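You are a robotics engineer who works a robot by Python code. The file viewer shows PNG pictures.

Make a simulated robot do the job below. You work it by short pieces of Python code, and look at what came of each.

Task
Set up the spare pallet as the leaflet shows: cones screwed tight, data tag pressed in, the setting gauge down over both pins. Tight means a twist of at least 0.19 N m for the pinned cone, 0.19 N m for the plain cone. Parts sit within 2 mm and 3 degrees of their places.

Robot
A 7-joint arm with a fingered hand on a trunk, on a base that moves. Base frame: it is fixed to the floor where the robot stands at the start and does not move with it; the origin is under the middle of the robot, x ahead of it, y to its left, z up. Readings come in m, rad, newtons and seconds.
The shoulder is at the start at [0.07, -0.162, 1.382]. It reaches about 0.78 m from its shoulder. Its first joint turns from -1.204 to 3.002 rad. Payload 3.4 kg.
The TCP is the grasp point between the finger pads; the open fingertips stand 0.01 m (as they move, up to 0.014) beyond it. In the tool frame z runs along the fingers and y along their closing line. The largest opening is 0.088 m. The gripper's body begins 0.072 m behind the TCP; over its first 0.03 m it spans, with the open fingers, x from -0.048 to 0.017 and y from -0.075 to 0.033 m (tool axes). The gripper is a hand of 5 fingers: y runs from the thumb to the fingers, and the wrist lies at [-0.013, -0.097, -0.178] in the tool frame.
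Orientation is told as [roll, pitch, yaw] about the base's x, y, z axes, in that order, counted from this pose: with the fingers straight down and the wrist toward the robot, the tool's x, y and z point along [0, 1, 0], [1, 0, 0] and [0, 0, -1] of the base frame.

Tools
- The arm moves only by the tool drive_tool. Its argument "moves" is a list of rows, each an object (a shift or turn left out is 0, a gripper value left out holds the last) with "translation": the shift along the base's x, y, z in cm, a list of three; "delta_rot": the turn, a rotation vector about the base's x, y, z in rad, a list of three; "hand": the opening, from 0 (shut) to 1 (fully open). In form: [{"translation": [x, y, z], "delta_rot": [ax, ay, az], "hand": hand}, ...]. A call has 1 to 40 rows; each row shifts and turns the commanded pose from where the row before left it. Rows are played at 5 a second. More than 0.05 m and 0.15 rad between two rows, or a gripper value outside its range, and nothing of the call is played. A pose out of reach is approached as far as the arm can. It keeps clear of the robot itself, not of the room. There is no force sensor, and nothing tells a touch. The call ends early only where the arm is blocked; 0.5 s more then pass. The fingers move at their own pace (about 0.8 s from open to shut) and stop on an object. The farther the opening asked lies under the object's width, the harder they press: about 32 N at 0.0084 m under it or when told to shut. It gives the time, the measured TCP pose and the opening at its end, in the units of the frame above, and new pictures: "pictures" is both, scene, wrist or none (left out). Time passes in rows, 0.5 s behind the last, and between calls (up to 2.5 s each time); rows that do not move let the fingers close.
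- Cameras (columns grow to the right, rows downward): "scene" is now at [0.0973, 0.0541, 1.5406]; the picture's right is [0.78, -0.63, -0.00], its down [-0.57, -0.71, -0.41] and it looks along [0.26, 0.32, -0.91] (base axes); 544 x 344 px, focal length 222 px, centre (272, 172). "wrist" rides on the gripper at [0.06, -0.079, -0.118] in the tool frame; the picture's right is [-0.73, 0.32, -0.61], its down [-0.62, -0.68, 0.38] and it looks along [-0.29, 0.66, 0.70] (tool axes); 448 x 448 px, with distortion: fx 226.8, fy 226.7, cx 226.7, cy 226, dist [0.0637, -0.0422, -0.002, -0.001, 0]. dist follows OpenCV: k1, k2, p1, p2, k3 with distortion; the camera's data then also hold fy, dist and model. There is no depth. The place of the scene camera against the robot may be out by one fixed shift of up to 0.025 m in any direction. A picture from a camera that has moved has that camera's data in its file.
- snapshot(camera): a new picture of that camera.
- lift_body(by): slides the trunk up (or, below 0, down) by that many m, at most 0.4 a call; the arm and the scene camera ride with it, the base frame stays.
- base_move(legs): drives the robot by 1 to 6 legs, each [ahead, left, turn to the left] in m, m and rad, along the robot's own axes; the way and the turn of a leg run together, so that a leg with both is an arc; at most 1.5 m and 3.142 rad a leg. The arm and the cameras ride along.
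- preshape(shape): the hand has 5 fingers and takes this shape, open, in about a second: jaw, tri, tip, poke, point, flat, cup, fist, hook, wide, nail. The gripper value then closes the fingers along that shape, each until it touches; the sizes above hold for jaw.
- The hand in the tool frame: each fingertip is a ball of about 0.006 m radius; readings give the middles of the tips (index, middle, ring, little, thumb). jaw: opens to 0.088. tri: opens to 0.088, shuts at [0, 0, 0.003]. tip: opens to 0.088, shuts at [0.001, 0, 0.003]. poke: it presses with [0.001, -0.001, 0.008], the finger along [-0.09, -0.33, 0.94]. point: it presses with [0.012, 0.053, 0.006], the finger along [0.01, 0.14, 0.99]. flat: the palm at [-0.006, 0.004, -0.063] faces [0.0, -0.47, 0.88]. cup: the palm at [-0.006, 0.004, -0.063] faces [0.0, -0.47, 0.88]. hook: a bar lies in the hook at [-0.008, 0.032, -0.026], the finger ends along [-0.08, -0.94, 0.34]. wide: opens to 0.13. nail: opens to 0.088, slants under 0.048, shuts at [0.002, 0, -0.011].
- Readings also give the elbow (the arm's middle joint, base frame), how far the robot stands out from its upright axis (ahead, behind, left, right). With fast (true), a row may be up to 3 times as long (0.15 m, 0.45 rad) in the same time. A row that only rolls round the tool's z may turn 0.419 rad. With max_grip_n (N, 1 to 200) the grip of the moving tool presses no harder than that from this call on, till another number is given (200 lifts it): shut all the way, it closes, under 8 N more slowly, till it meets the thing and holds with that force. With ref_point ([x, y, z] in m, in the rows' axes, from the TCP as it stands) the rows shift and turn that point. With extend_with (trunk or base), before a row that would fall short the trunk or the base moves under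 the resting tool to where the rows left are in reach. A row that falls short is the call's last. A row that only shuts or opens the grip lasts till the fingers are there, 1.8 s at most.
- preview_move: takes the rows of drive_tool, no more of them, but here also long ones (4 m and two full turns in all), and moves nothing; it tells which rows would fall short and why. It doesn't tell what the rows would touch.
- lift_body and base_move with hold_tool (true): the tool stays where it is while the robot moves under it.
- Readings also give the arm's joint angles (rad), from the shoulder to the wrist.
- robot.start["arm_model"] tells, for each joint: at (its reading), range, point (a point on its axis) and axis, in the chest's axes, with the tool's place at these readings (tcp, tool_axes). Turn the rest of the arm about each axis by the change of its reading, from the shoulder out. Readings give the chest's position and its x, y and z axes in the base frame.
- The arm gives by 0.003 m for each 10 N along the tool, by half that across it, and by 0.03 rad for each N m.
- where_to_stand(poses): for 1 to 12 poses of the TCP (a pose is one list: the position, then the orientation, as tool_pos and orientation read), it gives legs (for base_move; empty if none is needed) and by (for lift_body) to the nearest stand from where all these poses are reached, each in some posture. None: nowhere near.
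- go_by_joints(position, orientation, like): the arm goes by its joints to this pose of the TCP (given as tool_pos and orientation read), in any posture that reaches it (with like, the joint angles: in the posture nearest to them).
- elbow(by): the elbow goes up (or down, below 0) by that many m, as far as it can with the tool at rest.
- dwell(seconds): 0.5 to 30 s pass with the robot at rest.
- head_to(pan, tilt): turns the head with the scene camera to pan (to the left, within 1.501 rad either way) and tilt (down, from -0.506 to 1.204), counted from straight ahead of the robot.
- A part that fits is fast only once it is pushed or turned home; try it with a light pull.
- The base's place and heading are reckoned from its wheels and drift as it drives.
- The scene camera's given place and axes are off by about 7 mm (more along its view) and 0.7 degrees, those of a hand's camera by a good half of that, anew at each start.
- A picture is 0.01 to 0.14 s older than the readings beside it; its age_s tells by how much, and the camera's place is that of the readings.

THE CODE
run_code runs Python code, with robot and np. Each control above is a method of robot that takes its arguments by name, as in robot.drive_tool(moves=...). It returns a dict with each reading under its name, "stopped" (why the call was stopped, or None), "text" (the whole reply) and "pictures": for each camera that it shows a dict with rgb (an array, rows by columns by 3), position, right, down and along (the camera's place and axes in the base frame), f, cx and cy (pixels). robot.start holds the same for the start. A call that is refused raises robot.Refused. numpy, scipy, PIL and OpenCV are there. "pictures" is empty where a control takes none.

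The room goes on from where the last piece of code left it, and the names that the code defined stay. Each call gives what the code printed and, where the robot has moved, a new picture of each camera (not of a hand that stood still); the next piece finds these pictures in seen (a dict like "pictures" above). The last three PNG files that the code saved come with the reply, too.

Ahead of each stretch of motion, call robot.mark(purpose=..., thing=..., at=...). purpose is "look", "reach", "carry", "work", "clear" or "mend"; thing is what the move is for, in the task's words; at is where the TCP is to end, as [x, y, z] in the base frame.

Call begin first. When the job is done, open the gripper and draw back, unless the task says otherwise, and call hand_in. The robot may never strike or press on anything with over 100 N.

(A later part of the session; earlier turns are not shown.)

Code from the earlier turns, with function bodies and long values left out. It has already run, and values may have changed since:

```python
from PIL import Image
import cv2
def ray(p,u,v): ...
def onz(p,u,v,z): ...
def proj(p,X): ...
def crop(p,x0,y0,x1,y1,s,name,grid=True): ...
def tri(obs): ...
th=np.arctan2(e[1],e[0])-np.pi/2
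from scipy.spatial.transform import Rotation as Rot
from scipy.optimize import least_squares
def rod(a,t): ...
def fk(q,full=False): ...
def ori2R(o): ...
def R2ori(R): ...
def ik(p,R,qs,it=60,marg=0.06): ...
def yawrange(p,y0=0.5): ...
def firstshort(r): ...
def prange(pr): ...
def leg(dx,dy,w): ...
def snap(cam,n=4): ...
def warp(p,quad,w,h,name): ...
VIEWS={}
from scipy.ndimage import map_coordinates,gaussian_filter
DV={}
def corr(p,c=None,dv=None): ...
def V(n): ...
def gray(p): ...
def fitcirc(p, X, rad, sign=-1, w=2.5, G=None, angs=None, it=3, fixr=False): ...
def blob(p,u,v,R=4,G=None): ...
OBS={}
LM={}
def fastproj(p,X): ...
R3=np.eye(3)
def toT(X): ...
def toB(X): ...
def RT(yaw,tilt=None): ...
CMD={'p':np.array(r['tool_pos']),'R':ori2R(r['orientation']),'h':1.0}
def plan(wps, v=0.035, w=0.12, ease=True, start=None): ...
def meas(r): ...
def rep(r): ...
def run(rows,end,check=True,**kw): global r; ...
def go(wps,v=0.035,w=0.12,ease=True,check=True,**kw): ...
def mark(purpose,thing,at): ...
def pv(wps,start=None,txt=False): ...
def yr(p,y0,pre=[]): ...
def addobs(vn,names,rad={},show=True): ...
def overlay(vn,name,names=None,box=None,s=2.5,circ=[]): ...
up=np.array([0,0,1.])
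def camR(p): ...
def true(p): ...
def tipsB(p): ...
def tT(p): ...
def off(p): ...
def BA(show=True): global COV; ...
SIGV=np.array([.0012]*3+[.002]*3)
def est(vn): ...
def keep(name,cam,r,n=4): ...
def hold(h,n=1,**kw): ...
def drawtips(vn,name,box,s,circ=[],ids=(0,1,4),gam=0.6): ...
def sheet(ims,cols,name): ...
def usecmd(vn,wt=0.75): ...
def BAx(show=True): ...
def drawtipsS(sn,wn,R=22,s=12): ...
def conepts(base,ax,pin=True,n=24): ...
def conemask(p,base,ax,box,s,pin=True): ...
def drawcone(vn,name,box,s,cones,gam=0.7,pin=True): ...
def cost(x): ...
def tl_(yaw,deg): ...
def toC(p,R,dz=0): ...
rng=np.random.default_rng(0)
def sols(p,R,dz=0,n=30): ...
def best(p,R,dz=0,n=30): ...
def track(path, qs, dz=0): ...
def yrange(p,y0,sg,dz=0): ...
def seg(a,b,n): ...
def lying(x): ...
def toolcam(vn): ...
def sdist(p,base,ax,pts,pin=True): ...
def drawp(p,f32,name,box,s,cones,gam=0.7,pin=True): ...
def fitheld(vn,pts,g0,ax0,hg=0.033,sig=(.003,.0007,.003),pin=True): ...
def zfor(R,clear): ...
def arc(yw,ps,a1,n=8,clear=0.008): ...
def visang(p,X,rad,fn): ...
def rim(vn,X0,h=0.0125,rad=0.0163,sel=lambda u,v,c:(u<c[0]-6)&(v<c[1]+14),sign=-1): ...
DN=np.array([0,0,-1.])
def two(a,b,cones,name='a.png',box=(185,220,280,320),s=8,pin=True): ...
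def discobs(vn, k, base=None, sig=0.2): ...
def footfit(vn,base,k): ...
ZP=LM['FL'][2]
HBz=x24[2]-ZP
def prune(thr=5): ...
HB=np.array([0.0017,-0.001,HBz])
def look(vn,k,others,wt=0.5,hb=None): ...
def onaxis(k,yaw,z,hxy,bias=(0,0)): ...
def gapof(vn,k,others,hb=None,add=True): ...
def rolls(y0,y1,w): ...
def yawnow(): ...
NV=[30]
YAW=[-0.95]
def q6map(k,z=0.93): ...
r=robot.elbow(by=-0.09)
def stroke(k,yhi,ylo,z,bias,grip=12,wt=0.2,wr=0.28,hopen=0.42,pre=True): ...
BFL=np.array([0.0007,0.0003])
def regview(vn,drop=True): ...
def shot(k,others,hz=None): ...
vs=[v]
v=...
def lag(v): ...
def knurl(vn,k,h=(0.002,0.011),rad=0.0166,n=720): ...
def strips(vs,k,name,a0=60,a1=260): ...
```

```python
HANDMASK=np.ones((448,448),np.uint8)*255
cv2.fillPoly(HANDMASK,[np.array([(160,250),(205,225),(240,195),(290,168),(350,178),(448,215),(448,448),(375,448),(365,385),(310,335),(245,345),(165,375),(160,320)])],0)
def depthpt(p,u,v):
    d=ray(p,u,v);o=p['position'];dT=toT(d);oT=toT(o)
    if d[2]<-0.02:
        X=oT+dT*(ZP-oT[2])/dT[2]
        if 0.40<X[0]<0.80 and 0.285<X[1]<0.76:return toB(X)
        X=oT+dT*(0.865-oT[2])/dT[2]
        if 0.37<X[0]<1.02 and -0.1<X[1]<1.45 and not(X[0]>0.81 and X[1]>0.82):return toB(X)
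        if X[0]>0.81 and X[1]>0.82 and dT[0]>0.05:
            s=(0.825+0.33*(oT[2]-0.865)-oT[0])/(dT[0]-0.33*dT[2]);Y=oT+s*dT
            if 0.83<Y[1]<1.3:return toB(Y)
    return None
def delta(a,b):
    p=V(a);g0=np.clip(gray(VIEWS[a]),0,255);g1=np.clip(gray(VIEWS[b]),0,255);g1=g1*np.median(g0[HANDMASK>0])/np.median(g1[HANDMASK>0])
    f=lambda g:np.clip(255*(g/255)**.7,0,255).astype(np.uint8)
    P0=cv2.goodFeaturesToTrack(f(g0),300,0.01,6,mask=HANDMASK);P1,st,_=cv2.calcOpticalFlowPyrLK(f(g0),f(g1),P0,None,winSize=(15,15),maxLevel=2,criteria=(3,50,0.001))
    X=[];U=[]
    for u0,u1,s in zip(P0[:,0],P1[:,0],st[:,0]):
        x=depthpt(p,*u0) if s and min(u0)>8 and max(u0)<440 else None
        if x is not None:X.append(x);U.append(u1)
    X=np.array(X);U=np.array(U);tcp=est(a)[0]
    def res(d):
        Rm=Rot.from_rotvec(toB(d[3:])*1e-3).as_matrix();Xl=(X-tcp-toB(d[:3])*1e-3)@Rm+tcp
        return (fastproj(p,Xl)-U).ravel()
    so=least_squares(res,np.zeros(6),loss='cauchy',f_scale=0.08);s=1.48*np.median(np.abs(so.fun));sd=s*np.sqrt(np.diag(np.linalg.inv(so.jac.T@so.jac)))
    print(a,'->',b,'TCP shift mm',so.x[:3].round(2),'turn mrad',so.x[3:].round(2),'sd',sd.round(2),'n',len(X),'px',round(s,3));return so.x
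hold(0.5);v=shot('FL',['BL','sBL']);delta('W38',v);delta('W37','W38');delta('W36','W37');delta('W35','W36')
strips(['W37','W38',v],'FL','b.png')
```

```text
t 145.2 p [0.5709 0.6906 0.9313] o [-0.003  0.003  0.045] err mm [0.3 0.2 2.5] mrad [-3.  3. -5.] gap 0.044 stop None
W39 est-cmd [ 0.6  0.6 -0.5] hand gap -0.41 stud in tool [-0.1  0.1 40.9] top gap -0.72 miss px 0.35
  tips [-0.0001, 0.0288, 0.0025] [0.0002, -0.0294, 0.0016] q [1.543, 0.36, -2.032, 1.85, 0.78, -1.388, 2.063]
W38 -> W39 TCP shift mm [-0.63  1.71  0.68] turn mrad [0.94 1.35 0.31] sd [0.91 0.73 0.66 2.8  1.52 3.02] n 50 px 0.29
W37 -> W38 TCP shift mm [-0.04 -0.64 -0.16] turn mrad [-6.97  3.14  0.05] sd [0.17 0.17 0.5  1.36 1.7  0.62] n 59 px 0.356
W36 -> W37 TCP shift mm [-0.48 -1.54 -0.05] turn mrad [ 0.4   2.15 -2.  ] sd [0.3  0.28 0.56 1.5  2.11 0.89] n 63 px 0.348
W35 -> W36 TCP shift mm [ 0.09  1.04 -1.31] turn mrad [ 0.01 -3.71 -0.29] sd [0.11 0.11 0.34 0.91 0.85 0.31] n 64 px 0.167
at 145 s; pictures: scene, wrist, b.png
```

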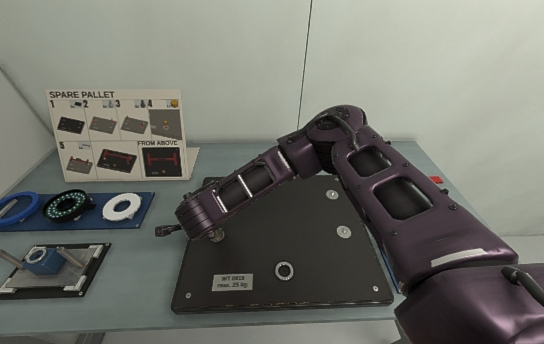

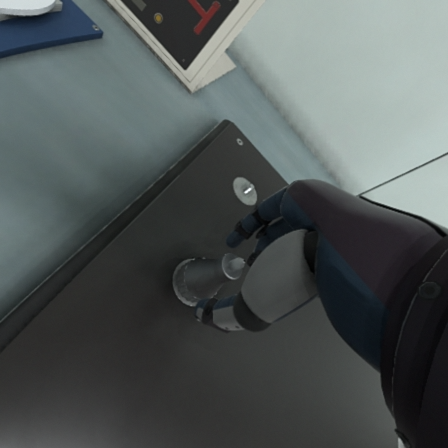

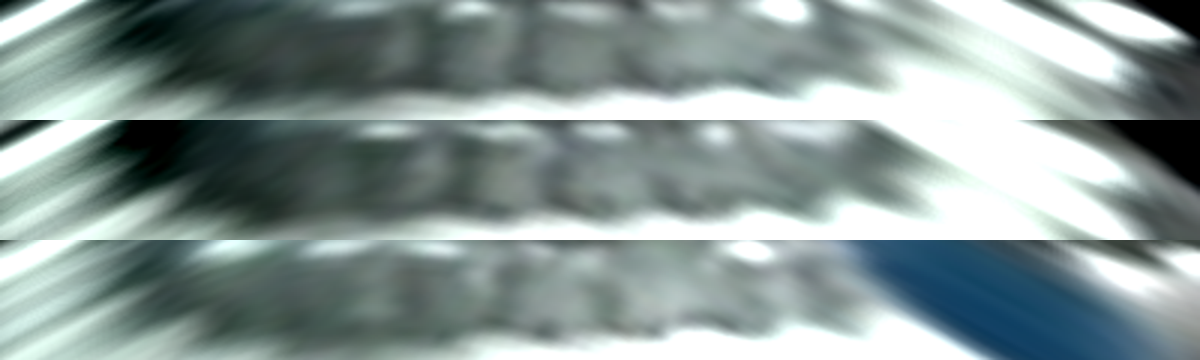

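```python
_yy,_xx=np.mgrid[0:448,0:448]
_p=VIEWS['W38'];_K=np.array([[_p['f'],0,_p['cx']],[0,_p['fy'],_p['cy']],[0,0,1]])
UND=cv2.undistortPoints(np.stack([_xx,_yy],-1).reshape(-1,1,2).astype(np.float64),_K,np.array(_p['dist']))[:,0]
def depthmap(p):
    d=toT(p['along']+UND[:,:1]*p['right']+UND[:,1:]*p['down']);o=toT(p['position']);T=np.full(len(d),3.0)
    with np.errstate(all='ignore'):
        def put(t,fn):
            X=o+t[:,None]*d;ok=(t>0)&(t<T)&fn(X[:,0],X[:,1],X[:,2]);T[ok]=t[ok]
        put((0-o[2])/d[:,2],lambda u,v,z:u==u)
        put((1.035-o[0])/d[:,0],lambda u,v,z:u==u);put((1.45-o[1])/d[:,1],lambda u,v,z:u==u)
        put((0.866-o[2])/d[:,2],lambda u,v,z:(u>0.38)&(u<1.03)&(v>-0.11)&(v<1.45))
        put((ZP-o[2])/d[:,2],lambda u,v,z:(u>0.395)&(u<0.80)&(v>0.283)&(v<0.762))
        put((0.825+0.33*(o[2]-0.865)-o[0])/(d[:,0]-0.33*d[:,2]),lambda u,v,z:(v>0.82)&(v<1.29)&(z>0.865)&(z<1.16))
    return toB(o+T[:,None]*d)
def delta(a,b,sm=1.0,show=True):
    p=V(a);g0=gaussian_filter(np.log(gray(VIEWS[a])+10),sm);g1=gaussian_filter(np.log(gray(VIEWS[b])+10),sm)
    g0=g0-gaussian_filter(g0,6);g1=g1-gaussian_filter(g1,6)
    gm=np.hypot(*np.gradient(g0));M=cv2.erode(HANDMASK,np.ones((21,21),np.uint8))>0;M[:8]=M[-8:]=False;M[:,:8]=M[:,-8:]=False
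    sel=(M&(gm>0.012)).ravel();X=depthmap(p)[sel];u0=np.stack([_xx,_yy],-1).reshape(-1,2)[sel];I0=g0.ravel()[sel];tcp=est(a)[0];b0=fastproj(p,X)-u0
    from scipy.ndimage import spline_filter
    C=spline_filter(g1,3)
    def res(d,w=slice(None)):
        Rm=Rot.from_rotvec(toB(d[3:6])*1e-3).as_matrix();U=fastproj(p,(X[w]-tcp-toB(d[:3])*1e-3)@Rm+tcp)-b0[w]
        return map_coordinates(C,[U[:,1],U[:,0]],order=3,prefilter=False,mode='nearest')-I0[w]
    so=least_squares(res,np.zeros(6),loss='soft_l1',f_scale=0.01,diff_step=None)
    # block bootstrap of the linearised fit
    blk=(u0[:,0]//32)*100+u0[:,1]//32;ub=np.unique(blk);J=so.jac;f=so.fun/np.sqrt(1+(so.fun/0.01)**2)**.5;H=[(J[blk==k].T@J[blk==k],J[blk==k].T@f[blk==k]) for k in ub]
    bs=[]
    for i in range(60):
        ii=rng.integers(len(ub),size=len(ub));bs.append(np.linalg.solve(sum(H[j][0] for j in ii),sum(H[j][1] for j in ii)))
    Rr=R3@est(a)[1]
    if show:print(a,'->',b,'shift in tool mm',(Rr.T@so.x[:3]).round(2),'turn mrad (table axes)',so.x[3:].round(2),'sd',np.std(bs,0).round(2),'n',sel.sum())
    return so.x
for a,b in(('W38','W39'),('W39','W38'),('W37','W38'),('W36','W37'),('W35','W36'),('W34','W35'),('W33','W34')):delta(a,b)
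```

```text
W38 -> W39 shift in tool mm [ 1.46 -0.22 -0.37] turn mrad (table axes) [1.86 0.94 1.38] sd [0.01 0.02 0.02 0.07 0.08 0.04] n 18629
W39 -> W38 shift in tool mm [-1.45  0.22  0.37] turn mrad (table axes) [-1.82 -0.95 -1.38] sd [0.01 0.01 0.03 0.05 0.08 0.04] n 18840
W37 -> W38 shift in tool mm [-0.57 -0.11  0.22] turn mrad (table axes) [-7.22  2.82 -0.15] sd [0.02 0.01 0.02 0.07 0.06 0.02] n 19175
W36 -> W37 shift in tool mm [-1.42 -0.98 -0.36] turn mrad (table axes) [-0.33  2.51 -2.7 ] sd [0.02 0.01 0.03 0.1  0.07 0.04] n 19447
W35 -> W36 shift in tool mm [1.06 0.51 1.45] turn mrad (table axes) [ 0.32 -3.34  0.04] sd [0.02 0.01 0.03 0.08 0.08 0.03] n 19133
W34 -> W35 shift in tool mm [0.13 0.41 0.13] turn mrad (table axes) [-4.45  3.9  -5.95] sd [0.03 0.01 0.04 0.09 0.09 0.04] n 19414
W33 -> W34 shift in tool mm [-0.42 -0.66  0.67] turn mrad (table axes) [2.3  3.16 1.58] sd [0.02 0.01 0.04 0.13 0.08 0.04] n 19569
at 145 s; pictures: none, as the robot has not moved
```

```python
c0=toT(CMD['p']);FLc=np.r_[toT(LM['FL'])[:2]-BFL,0]
mark('work','tighten the pinned cone by its foot',FLc+[0,0,ZP+0.011])
go([(FLc+[0,0,ZP+0.075],0.6,0.7)],v=0.02,w=0.14)
r=robot.preshape(shape='tri');CMD['h']=1.0
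go([(FLc+[0,0,ZP+0.04],1.2,0.62),(FLc+[0,0,ZP+0.011],1.5,0.55)],v=0.02,w=0.14);YAW[0]=1.5
def reg(others,k=None,hide=True):
    vn='W%d'%NV[0];NV[0]+=1
    keep(vn,'wrist',r);usecmd(vn,0.5);DV[vn]=np.zeros(6);VIEWS[vn]['sig']=1
    if k:discobs(vn,k,LM[k],sig=0.3)
    addobs(vn,others,show=False);regview(vn);x,R=est(vn)
    print(vn,'est-cmd',(toT(x-CMD['p'])*1e3).round(1),'lag',lag(vn),('stud in tool',(R.T@(LM[k]-x)*1e3).round(1)) if k else '');print('  tips',[r['fingertips'][i] for i in(0,1,2,4)],'q',r['joint angles']);return vn
va=reg(['BL','sFL'],'FL')
drawcone(va,'a.png',(170,215,290,330),8,[(LM['FL'],up)],gam=.6)
```

```text
t 146.7 p [0.5713 0.6905 0.9638] o [-0.005 -0.003  0.59 ] err mm [0.7 0.2 1.8] mrad [ -2.  -5. -10.] gap 0.0591 stop None
t 150.0 p [0.5721 0.6889 0.8987] o [-0.003 -0.002  1.492] err mm [ 1.4 -1.4  0.7] mrad [ 2. -3. -8.] gap 0.0478 stop None
W40 est-cmd [ 0.2 -1.1 -0.2] lag [ 0.3 -3.9 -9.2] ('stud in tool', array([-0.4,  1.5, 10.4]))
  tips [[0.0073, 0.0294, 0.0026], [-0.0075, 0.0304, 0.0036], [-0.0213, -0.006, -0.0473], [-0.0002, -0.0314, 0.0036]] q [1.574, 0.536, -2.211, 1.623, 1.56, -0.288, -0.04]
at 150 s; pictures: scene, wrist, a.png
```

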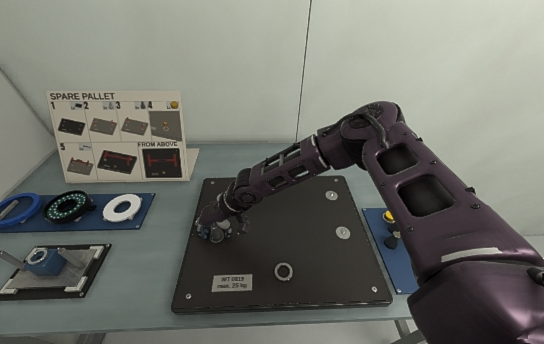

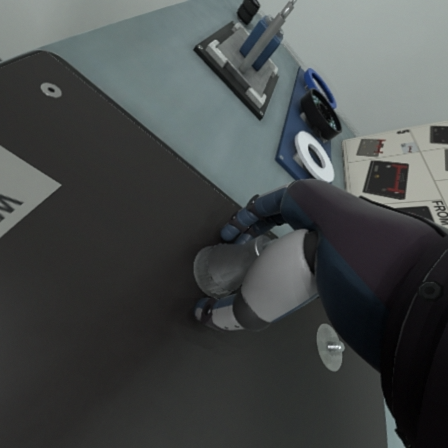

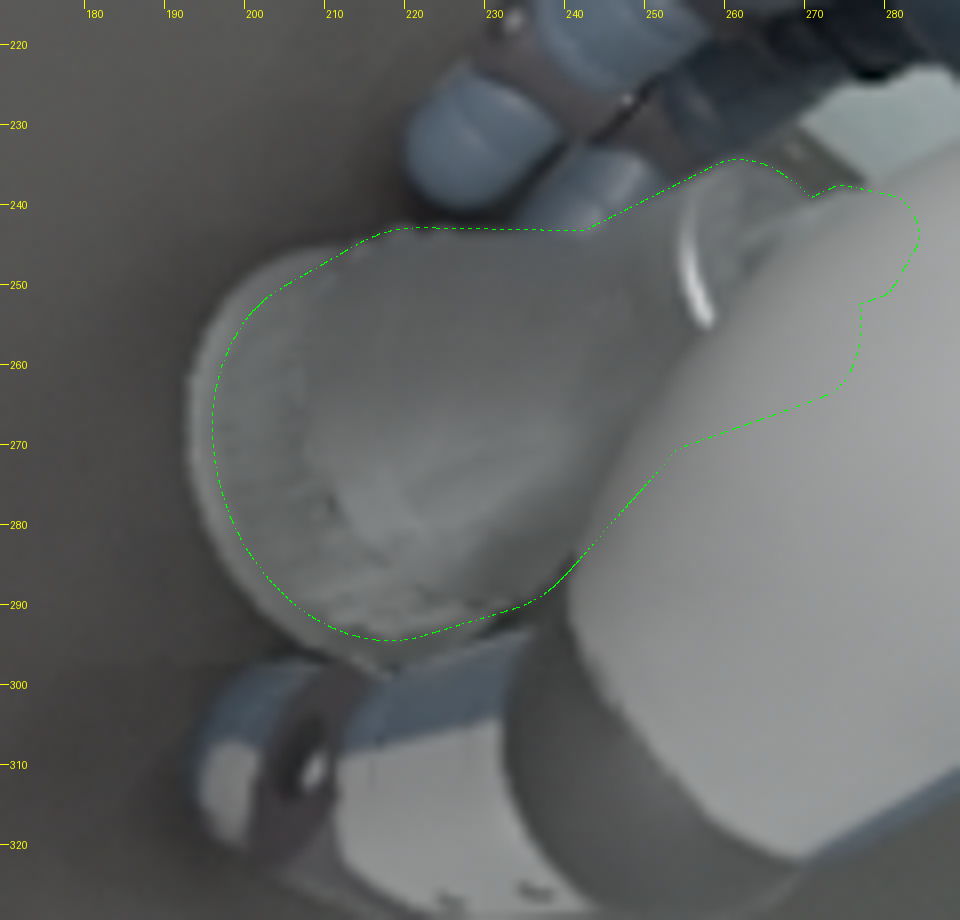

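```python
run([{'hand':0.0},{'hand':0.0}]+rolls(1.5,1.05,0.12),{'R':RT(1.05),'h':0.0},max_grip_n=200);YAW[0]=1.05
vb=reg(['BL','sFL'])
drawtips(vb,'a.png',(170,215,290,330),8)
```

```text
t 152.5 p [0.5709 0.6889 0.8975] o [-2.00e-03  1.00e-03  1.04e+00] err mm [ 0.3 -1.4 -0.5] mrad [ -2.  -1. -10.] gap 0.0204 stop None
sFL out
W41 est-cmd [ 0.6 -0.2  0.8] lag [ -2.3  -3.8 -11.7] 
  tips [[0.0071, 0.0159, 0.0021], [-0.0101, 0.0175, 0.0035], [-0.0206, -0.0049, -0.0548], [-0.0004, -0.0189, 0.0021]] q [1.368, 0.621, -1.908, 1.787, 0.738, -0.691, 0.932]
at 152 s; pictures: scene, wrist, a.png
```

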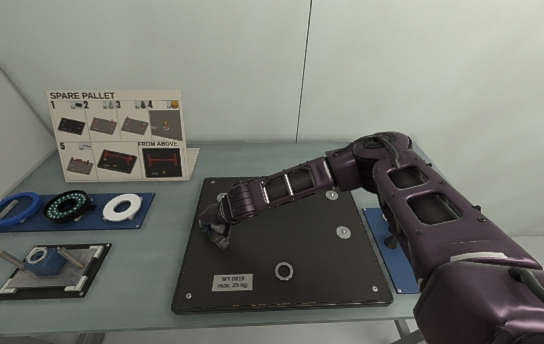

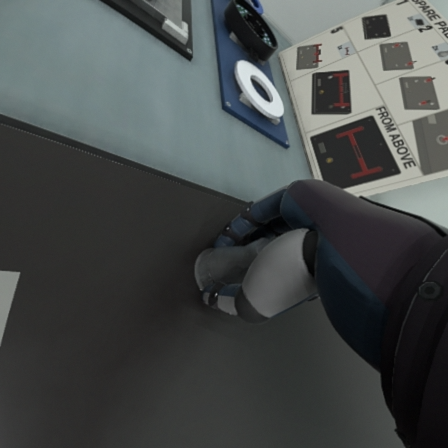

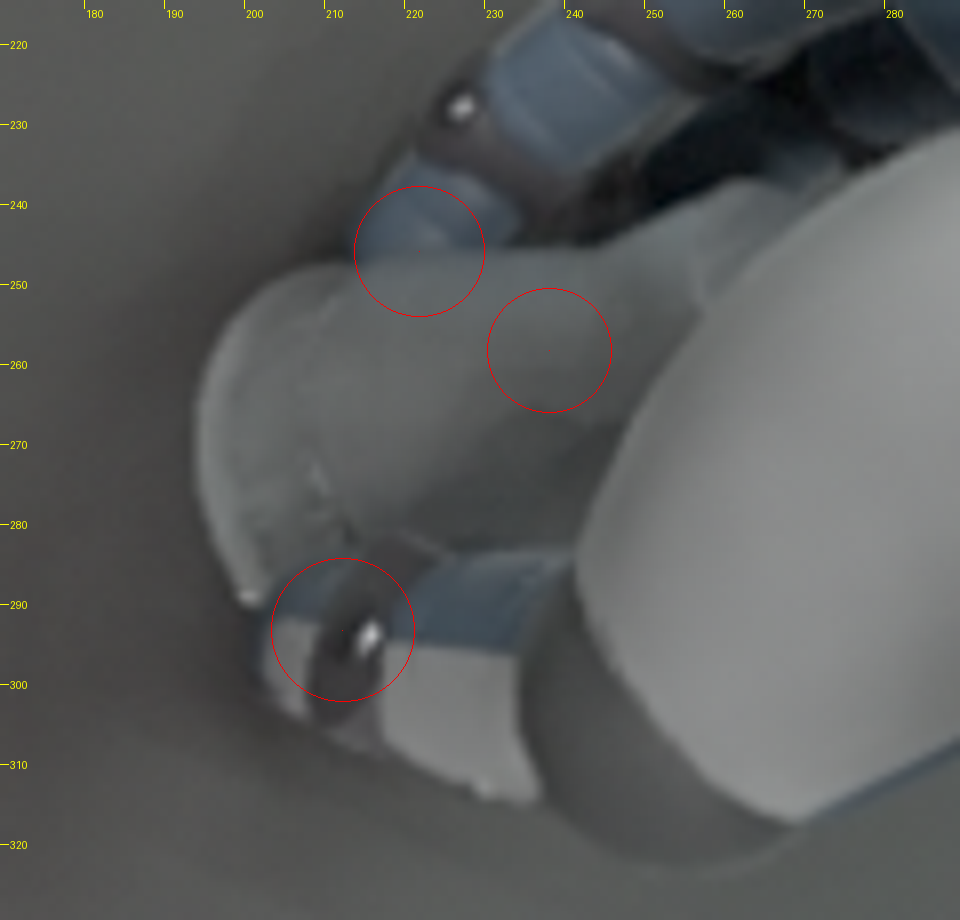

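```python
run(rolls(1.05,0.45,0.12),{'R':RT(0.45)});YAW[0]=0.45
vc=reg(['BL','sBL'],'FL')
sheet([drawp(toolcam(v),VIEWS[v]['f32'],'a.png',(185,225,275,320),7,[],gam=.6) for v in(vb,vc)],2,'a.png')
```

```text
t 154.4 p [0.5708 0.6906 0.8979] o [-0.001  0.002  0.445] err mm [ 0.2  0.3 -0.1] mrad [-2.  1. -5.] gap 0.0212 stop None
W42 est-cmd [ 0.1  1.6 -1.1] lag [-3.5 -0.  -7.4] ('stud in tool', array([-1.4, -0. ,  9.6]))
  tips [[0.0057, 0.0169, 0.0035], [-0.0087, 0.0165, 0.0027], [-0.0211, -0.0039, -0.0551], [-0.0004, -0.0189, 0.0021]] q [1.236, 0.534, -1.749, 1.852, 0.518, -1.23, 1.52]
at 154 s; pictures: scene, wrist, a.png
```

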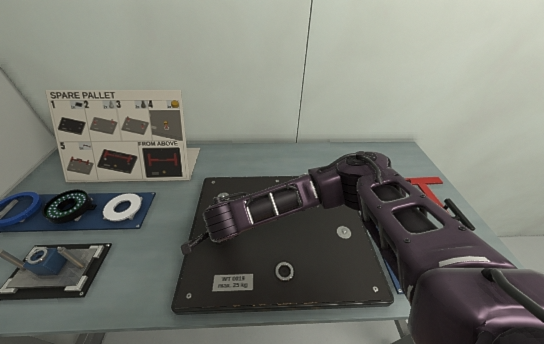

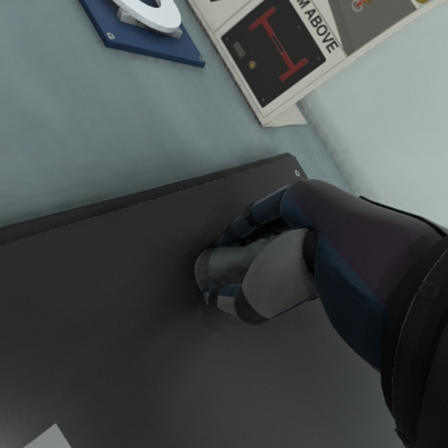

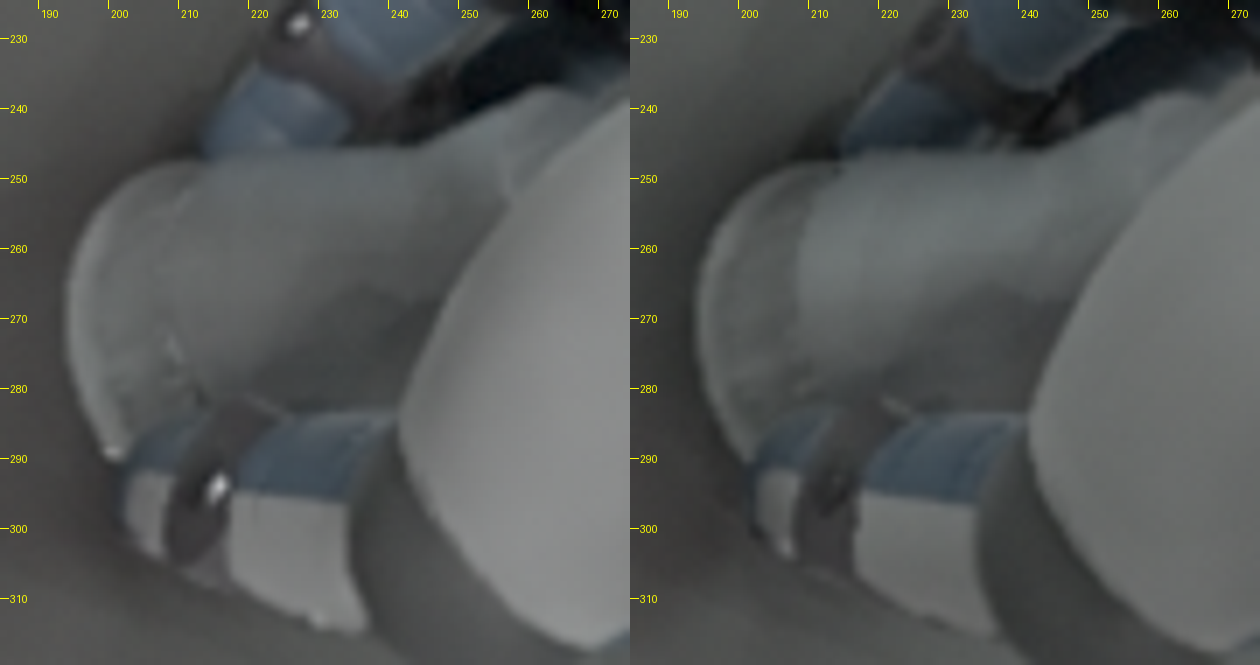

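```python
hold(0.56);vd=reg(['BL','sBL'],'FL');delta(vc,vd)
sheet([drawp(toolcam(v),VIEWS[v]['f32'],'a.png',(185,225,275,320),7,[],gam=.6) for v in(vc,vd)],2,'a.png')
strips(['W39',va,vb,vc,vd],'FL','b.png',90,290)
```

```text
t 155.9 p [0.5711 0.6888 0.8991] o [-0.003  0.     0.446] err mm [ 0.4 -1.6  1.1] mrad [-3. -1. -4.] gap 0.0494 stop None
  large residuals {'FL': np.float64(0.5), 'BL': np.float64(1.9), 'sBL': np.float64(4.8)}
W43 est-cmd [ 2.2  0.2 -3.3] lag [-6.   6.4 -3.2] ('stud in tool', array([ 0.7, -1.3,  7.3]))
  tips [[0.0068, 0.0315, 0.0043], [-0.0072, 0.0315, 0.0032], [-0.0214, -0.0057, -0.0478], [-0.0003, -0.0303, 0.0017]] q [1.237, 0.534, -1.749, 1.852, 0.522, -1.23, 1.518]
W42 -> W43 shift in tool mm [-1.16 -0.28 -0.53] turn mrad (table axes) [-1.44 -0.08  1.65] sd [0.01 0.01 0.03 0.06 0.07 0.04] n 23543
at 156 s; pictures: scene, wrist, a.png, b.png
```

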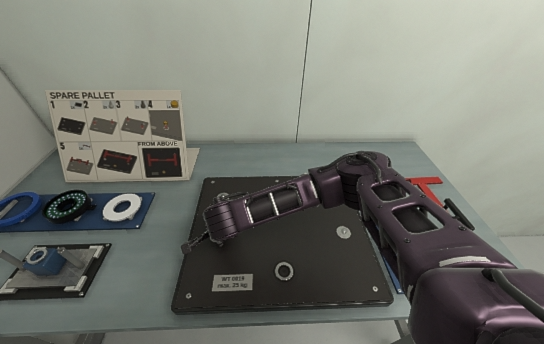

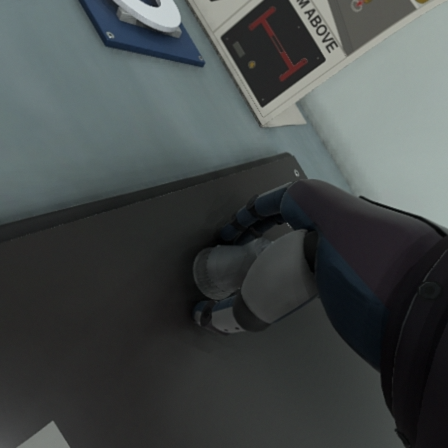

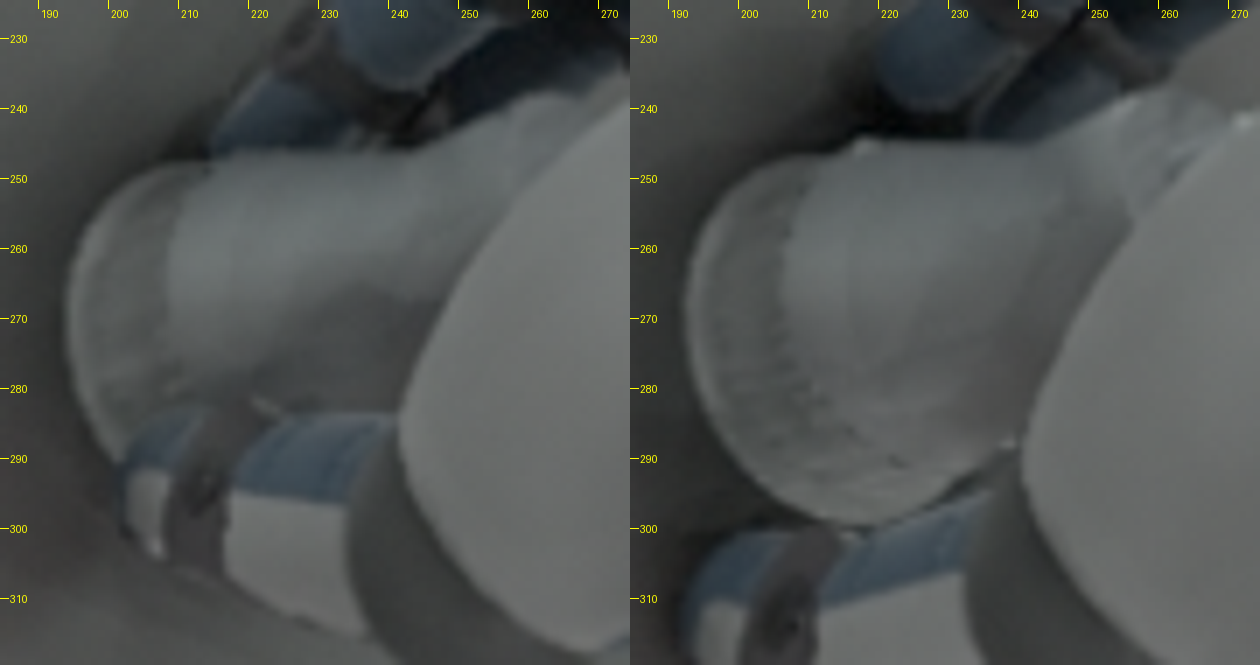

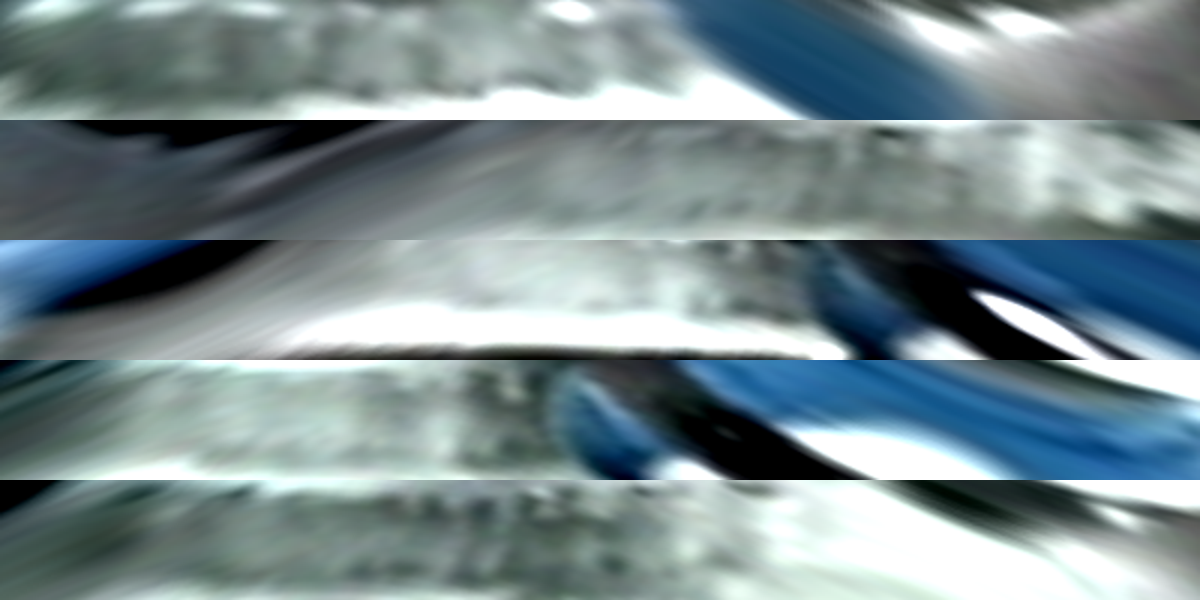

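```python
if stroke('FL',2.4,0.3,toT(CMD['p'])[2],BFL,grip=200,wt=0.18,hopen=0.56):
    ve=reg(['BL','sBL'],'FL')
    sheet([drawp(toolcam(v),VIEWS[v]['f32'],'a.png',(185,225,275,320),7,[],gam=.6) for v in(vc,ve)],2,'a.png')
```

```text
t 162.3 p [0.5705 0.697  0.8976] o [ 0.017 -0.011  0.323] err mm [-0.1  6.7 -0.4] mrad [20. -5. 23.] gap 0.0159 stop None
  large residuals {'FL': np.float64(1.0), 'BL': np.float64(8.7), 'sBL': np.float64(4.2)}
W44 est-cmd [ 1.1  5.8 -3.7] lag [18.2 -2.  23.4] ('stud in tool', array([-5.2, -2.2,  6.8]))
  tips [[0.0078, 0.0093, 0.0017], [-0.0085, 0.0183, 0.0032], [-0.0216, -0.0042, -0.0548], [-0.0177, -0.0145, -0.0024]] q [1.274, 0.49, -1.813, 1.845, 0.515, -1.286, 1.7]
at 162 s; pictures: scene, wrist, a.png
```

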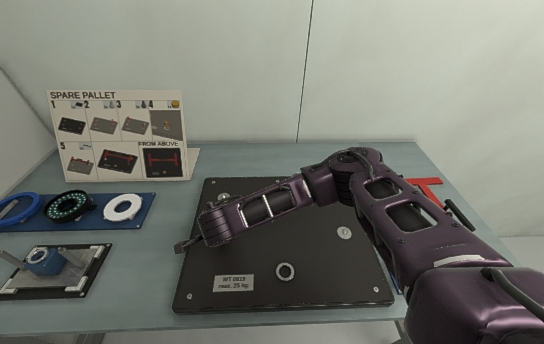

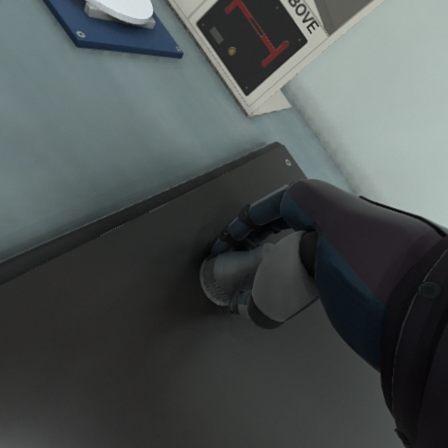

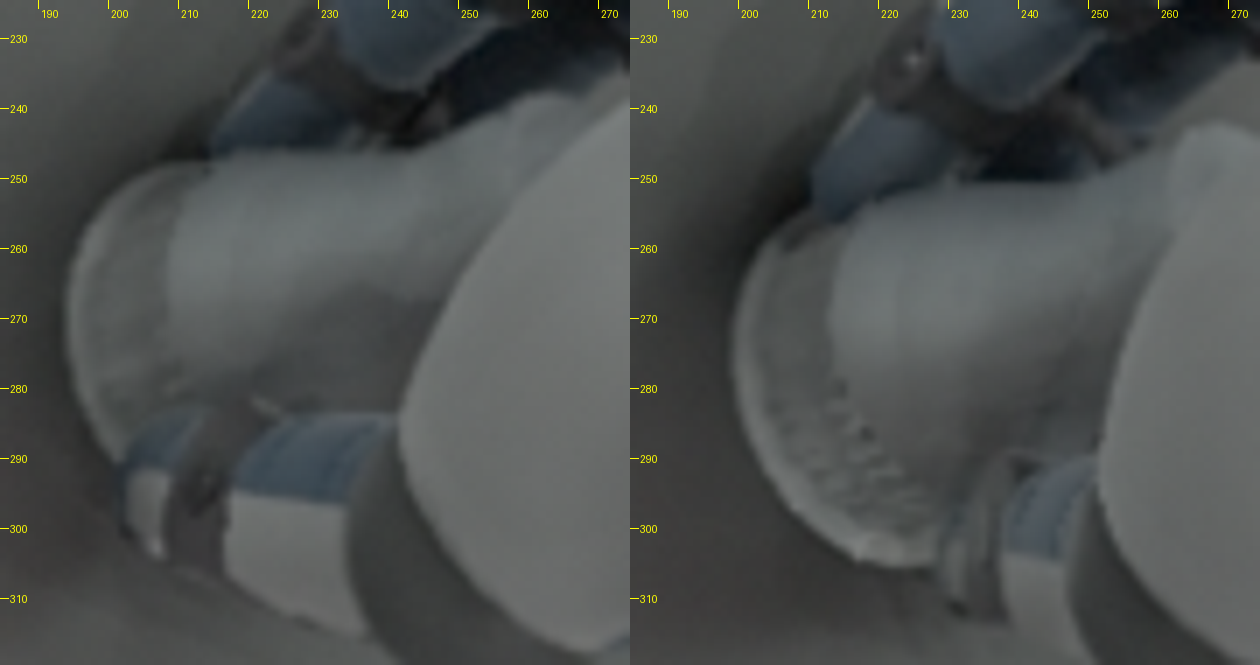

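```python
hold(0.62);vf=reg(['sBL'],'FL');d=delta(ve,vf)
print('lateral N',np.linalg.norm(d[:2])/0.15,'torque Nm (raw)',-d[5]/30)
sheet([drawp(toolcam(v),VIEWS[v]['f32'],'a.png',(185,225,275,320),7,[],gam=.6) for v in(ve,vf)],2,'a.png')
```

```text
t 163.8 p [0.5717 0.6899 0.8979] o [-0.002 -0.002  0.29 ] err mm [ 1.  -0.4 -0.1] mrad [ -1.  -2. -10.] gap 0.0552 stop None
W45 est-cmd [-0.   0.3 -0.4] lag [ 2.1 -1.2 -9.9] ('stud in tool', array([-0.3,  0.7, 10.2]))
  tips [[0.0069, 0.0332, 0.0042], [-0.0069, 0.0336, 0.0025], [-0.0202, -0.006, -0.0473], [0.0001, -0.0335, 0.0025]] q [1.276, 0.483, -1.81, 1.838, 0.532, -1.319, 1.705]
W44 -> W45 shift in tool mm [-6.27 -1.36 -0.66] turn mrad (table axes) [-16.76   2.56 -36.29] sd [0.02 0.01 0.04 0.09 0.12 0.04] n 21591
lateral N 42.824622112385676 torque Nm (raw) 1.209505400120876
at 164 s; pictures: scene, wrist, a.png
```

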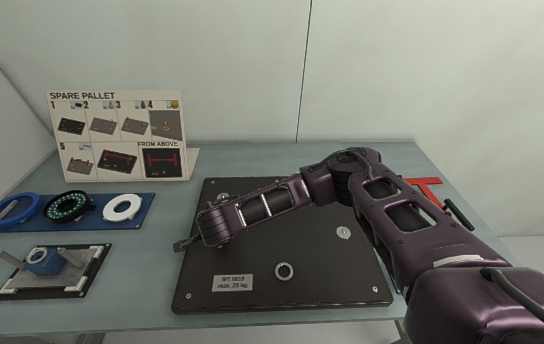

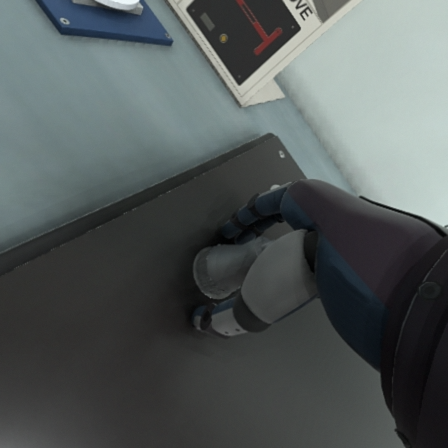

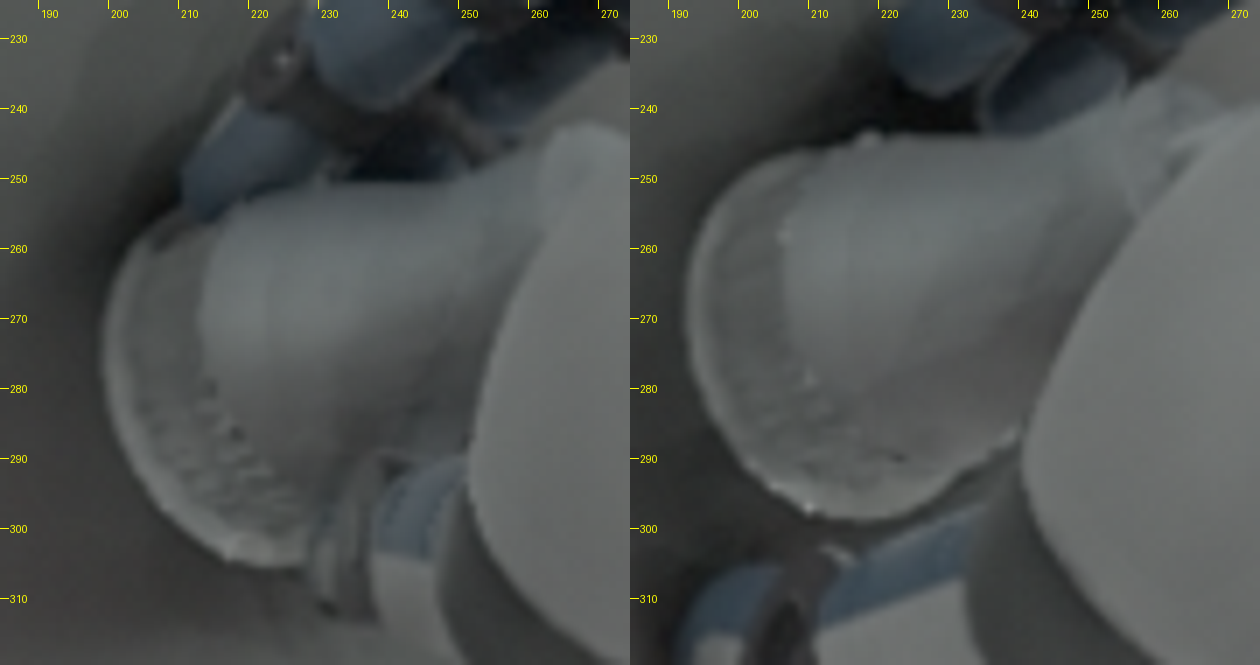

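```python
for k in('p2','k1','k2'):q6map(k,0.908)
p2=toT(LM['p2']);print(p2)
for y in(-0.6,-0.3,0,0.3,0.6,0.9):
    print(y,pv([(FLc+[0,0,ZP+0.08],0.3),([0.59,0.42,0.985],0.3*0.5+y*0.5),([p2[0],p2[1],0.96],y),([p2[0],p2[1],0.909],y),([p2[0],p2[1],0.975],y),([0.65,0.27,0.975],(y+1.45)/2),([0.7025,0.3426,0.945],1.45),([0.7025,0.3426,0.93],-0.85)],txt=True)[1][:150].split('\n')[0])
```

```text
p2
   yaw   -1.8  -1.5  -1.2  -0.9  -0.6  -0.3   0.0   0.3   0.6   0.9   1.2   1.5   1.8   2.1   2.4   2.7   3.0
1.10     1.88  1.73  1.54  1.32  1.10  0.93  0.87  0.94  1.09  1.29  1.51  1.71  1.89  2.03  2.11  2.15  2.17
1.14     1.78  1.64  1.46  1.24  1.01  0.81  0.72  0.77  0.93  1.14  1.35  1.55  1.72  1.86  1.94  1.99  2.01
1.18     1.66  1.53  1.36  1.15  0.91  0.69  0.57  0.61  0.78  0.99  1.21  1.41  1.58  1.71  1.79  1.83  1.85
1.22     1.52  1.41  1.25  1.05  0.81  0.57  0.41  0.44  0.64  0.87  1.10  1.30  1.46  1.58  1.64  1.67  1.68
1.26     1.35  1.26  1.13  0.94  0.71  0.45  0.23  0.29  0.53  0.79  1.02  1.23  1.39     -     -     -  1.49
1.30     1.13  1.07  0.96  0.81  0.60  0.35  0.07  0.23  0.52  0.81     -     -     -     -     -     -     -
k1
   yaw   -1.8  -1.5  -1.2  -0.9  -0.6  -0.3   0.0   0.3   0.6   0.9   1.2   1.5   1.8   2.1   2.4   2.7   3.0
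1.10     1.99  1.87  1.70  1.48  1.25  1.04  0.90  0.88  0.98  1.15  1.35  1.54  1.73  1.88  2.01  2.09  2.14
1.14     1.88  1.77  1.61  1.41  1.17  0.94  0.77  0.72  0.81  0.99  1.19  1.39  1.57  1.72  1.84  1.93  1.98
1.18     1.75  1.66  1.52  1.33  1.09  0.84  0.64  0.56  0.65  0.83  1.04  1.25  1.43  1.58  1.69  1.77  1.82
1.22     1.60  1.53  1.41  1.23  1.01  0.75  0.51  0.39  0.49  0.69  0.91  1.12  1.30  1.44  1.55  1.62  1.66
1.26     1.43  1.37  1.27  1.12  0.92  0.66  0.39  0.21  0.33  0.58  0.81  1.02  1.19  1.32  1.41  1.46  1.49
1.30     1.21  1.17  1.10  0.99  0.82  0.59  0.32  0.04  0.26  0.53  0.78  0.99     -     -     -     -     -
k2
   yaw   -1.8  -1.5  -1.2  -0.9  -0.6  -0.3   0.0   0.3   0.6   0.9   1.2   1.5   1.8   2.1   2.4   2.7   3.0
1.10     1.91  1.78  1.60  1.39  1.18  0.99  0.88  0.90  1.03  1.22  1.44  1.66  1.85  2.01  2.11  2.15  2.17
1.14     1.81  1.68  1.52  1.31  1.09  0.88  0.74  0.74  0.87  1.06  1.28  1.50  1.68  1.83  1.94  1.99  2.01
1.18     1.68  1.57  1.42  1.22  0.99  0.76  0.60  0.57  0.71  0.92  1.15  1.36  1.55  1.69  1.78  1.83  1.85
1.22     1.53  1.44  1.30  1.12  0.89  0.65  0.45  0.41  0.56  0.80  1.03  1.25  1.43  1.57  1.65  1.68  1.69
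1.26     1.36  1.28  1.16  1.00  0.79  0.53  0.29  0.23  0.45  0.71  0.96  1.19     -     -     -     -     -
1.30     1.12  1.07  0.98  0.85  0.66  0.43  0.15  0.15  0.44  0.75     -     -     -     -     -     -     -
[0.53680011 0.14847854 0.91655357]
-0.6 every row is in reach
-0.3 every row is in reach
0 every row is in reach
0.3 every row is in reach
0.6 every row is in reach
0.9 every row is in reach
at 164 s; pictures: scene, wrist
```

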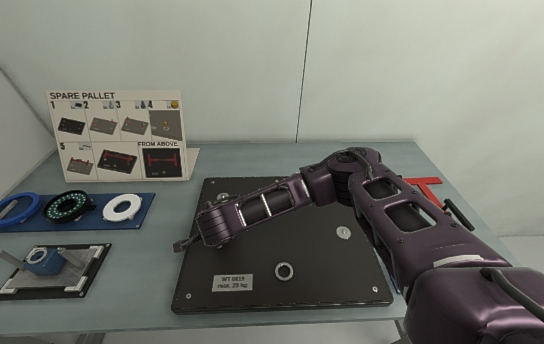

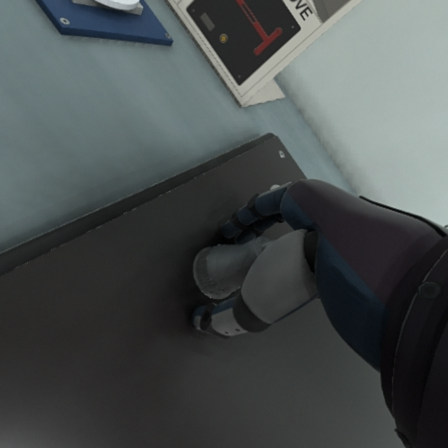

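```python
mark('clear','pinned cone, front left',FLc+[0,0,ZP+0.08])
go([(FLc+[0,0,ZP+0.08],0.3,0.7)],v=0.03)
r=robot.preshape(shape='tip');CMD['h']=1.0
def topgap(vn,k,g=0):
    p=V(vn);f=fitcirc(p,LM[k]+(0.0505+g)*up,0.009,w=3,fixr=True)
    zs=np.arange(0.045,0.07,0.00002);d=np.linalg.norm(proj(p,LM[k]+zs[:,None]*up)-f['uv'],axis=1);print('  top gap',round((zs[d.argmin()]-0.0505)*1e3,2),'miss px',d.min().round(2));return f
v=reg(['BL','sBL'],'FL');topgap(v,'FL');drawcone(v,'b.png',(135,240,225,325),9,[(LM['FL']-0.001*up,up)],gam=.6)
mark('reach','second pinned cone',[p2[0],p2[1],0.909])
go([([0.59,0.42,0.985],0.3,0.7),([p2[0],p2[1],0.958],0.3,0.5)],v=0.04);YAW[0]=0.3
vn='W%d'%NV[0];NV[0]+=1;keep(vn,'wrist',r);usecmd(vn,0.5);DV[vn]=np.zeros(6);VIEWS[vn]['sig']=1;print(r['joint angles'],r['elbow'])
overlay(vn,'a.png',names=['p2','k1','k2','FR','BR','tFL','tBL','sBR','tag'])
```

```text
t 165.1 p [0.5699 0.6893 0.9676] o [-0.002 -0.002  0.29 ] err mm [-0.7 -1.   0.6] mrad [ -1.  -2. -10.] gap 0.0629 stop None
W46 est-cmd [0.5 0.3 0.5] lag [  0.1  -0.9 -10.7] ('stud in tool', array([-0.1,  0.1, 80.2]))
  tips [[0.0004, 0.0488, 0.0019], [-0.0085, -0.0029, -0.0379], [-0.0202, -0.006, -0.0473], [0.0, -0.05, 0.001]] q [1.585, 0.485, -1.925, 1.965, 0.771, -1.323, 1.782]
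  top gap -0.88 miss px 0.29
t 170.3 p [0.5367 0.1491 0.9577] o [-0.002 -0.003  0.29 ] err mm [-0.1  0.6 -0.3] mrad [ -1.  -3. -10.] gap 0.0434 stop None
[1.714, 2.121, -1.962, 1.845, 1.569, -0.698, -0.241] [0.1399, 0.1668, 1.2027]
at 170 s; pictures: scene, wrist, b.png, a.png
```

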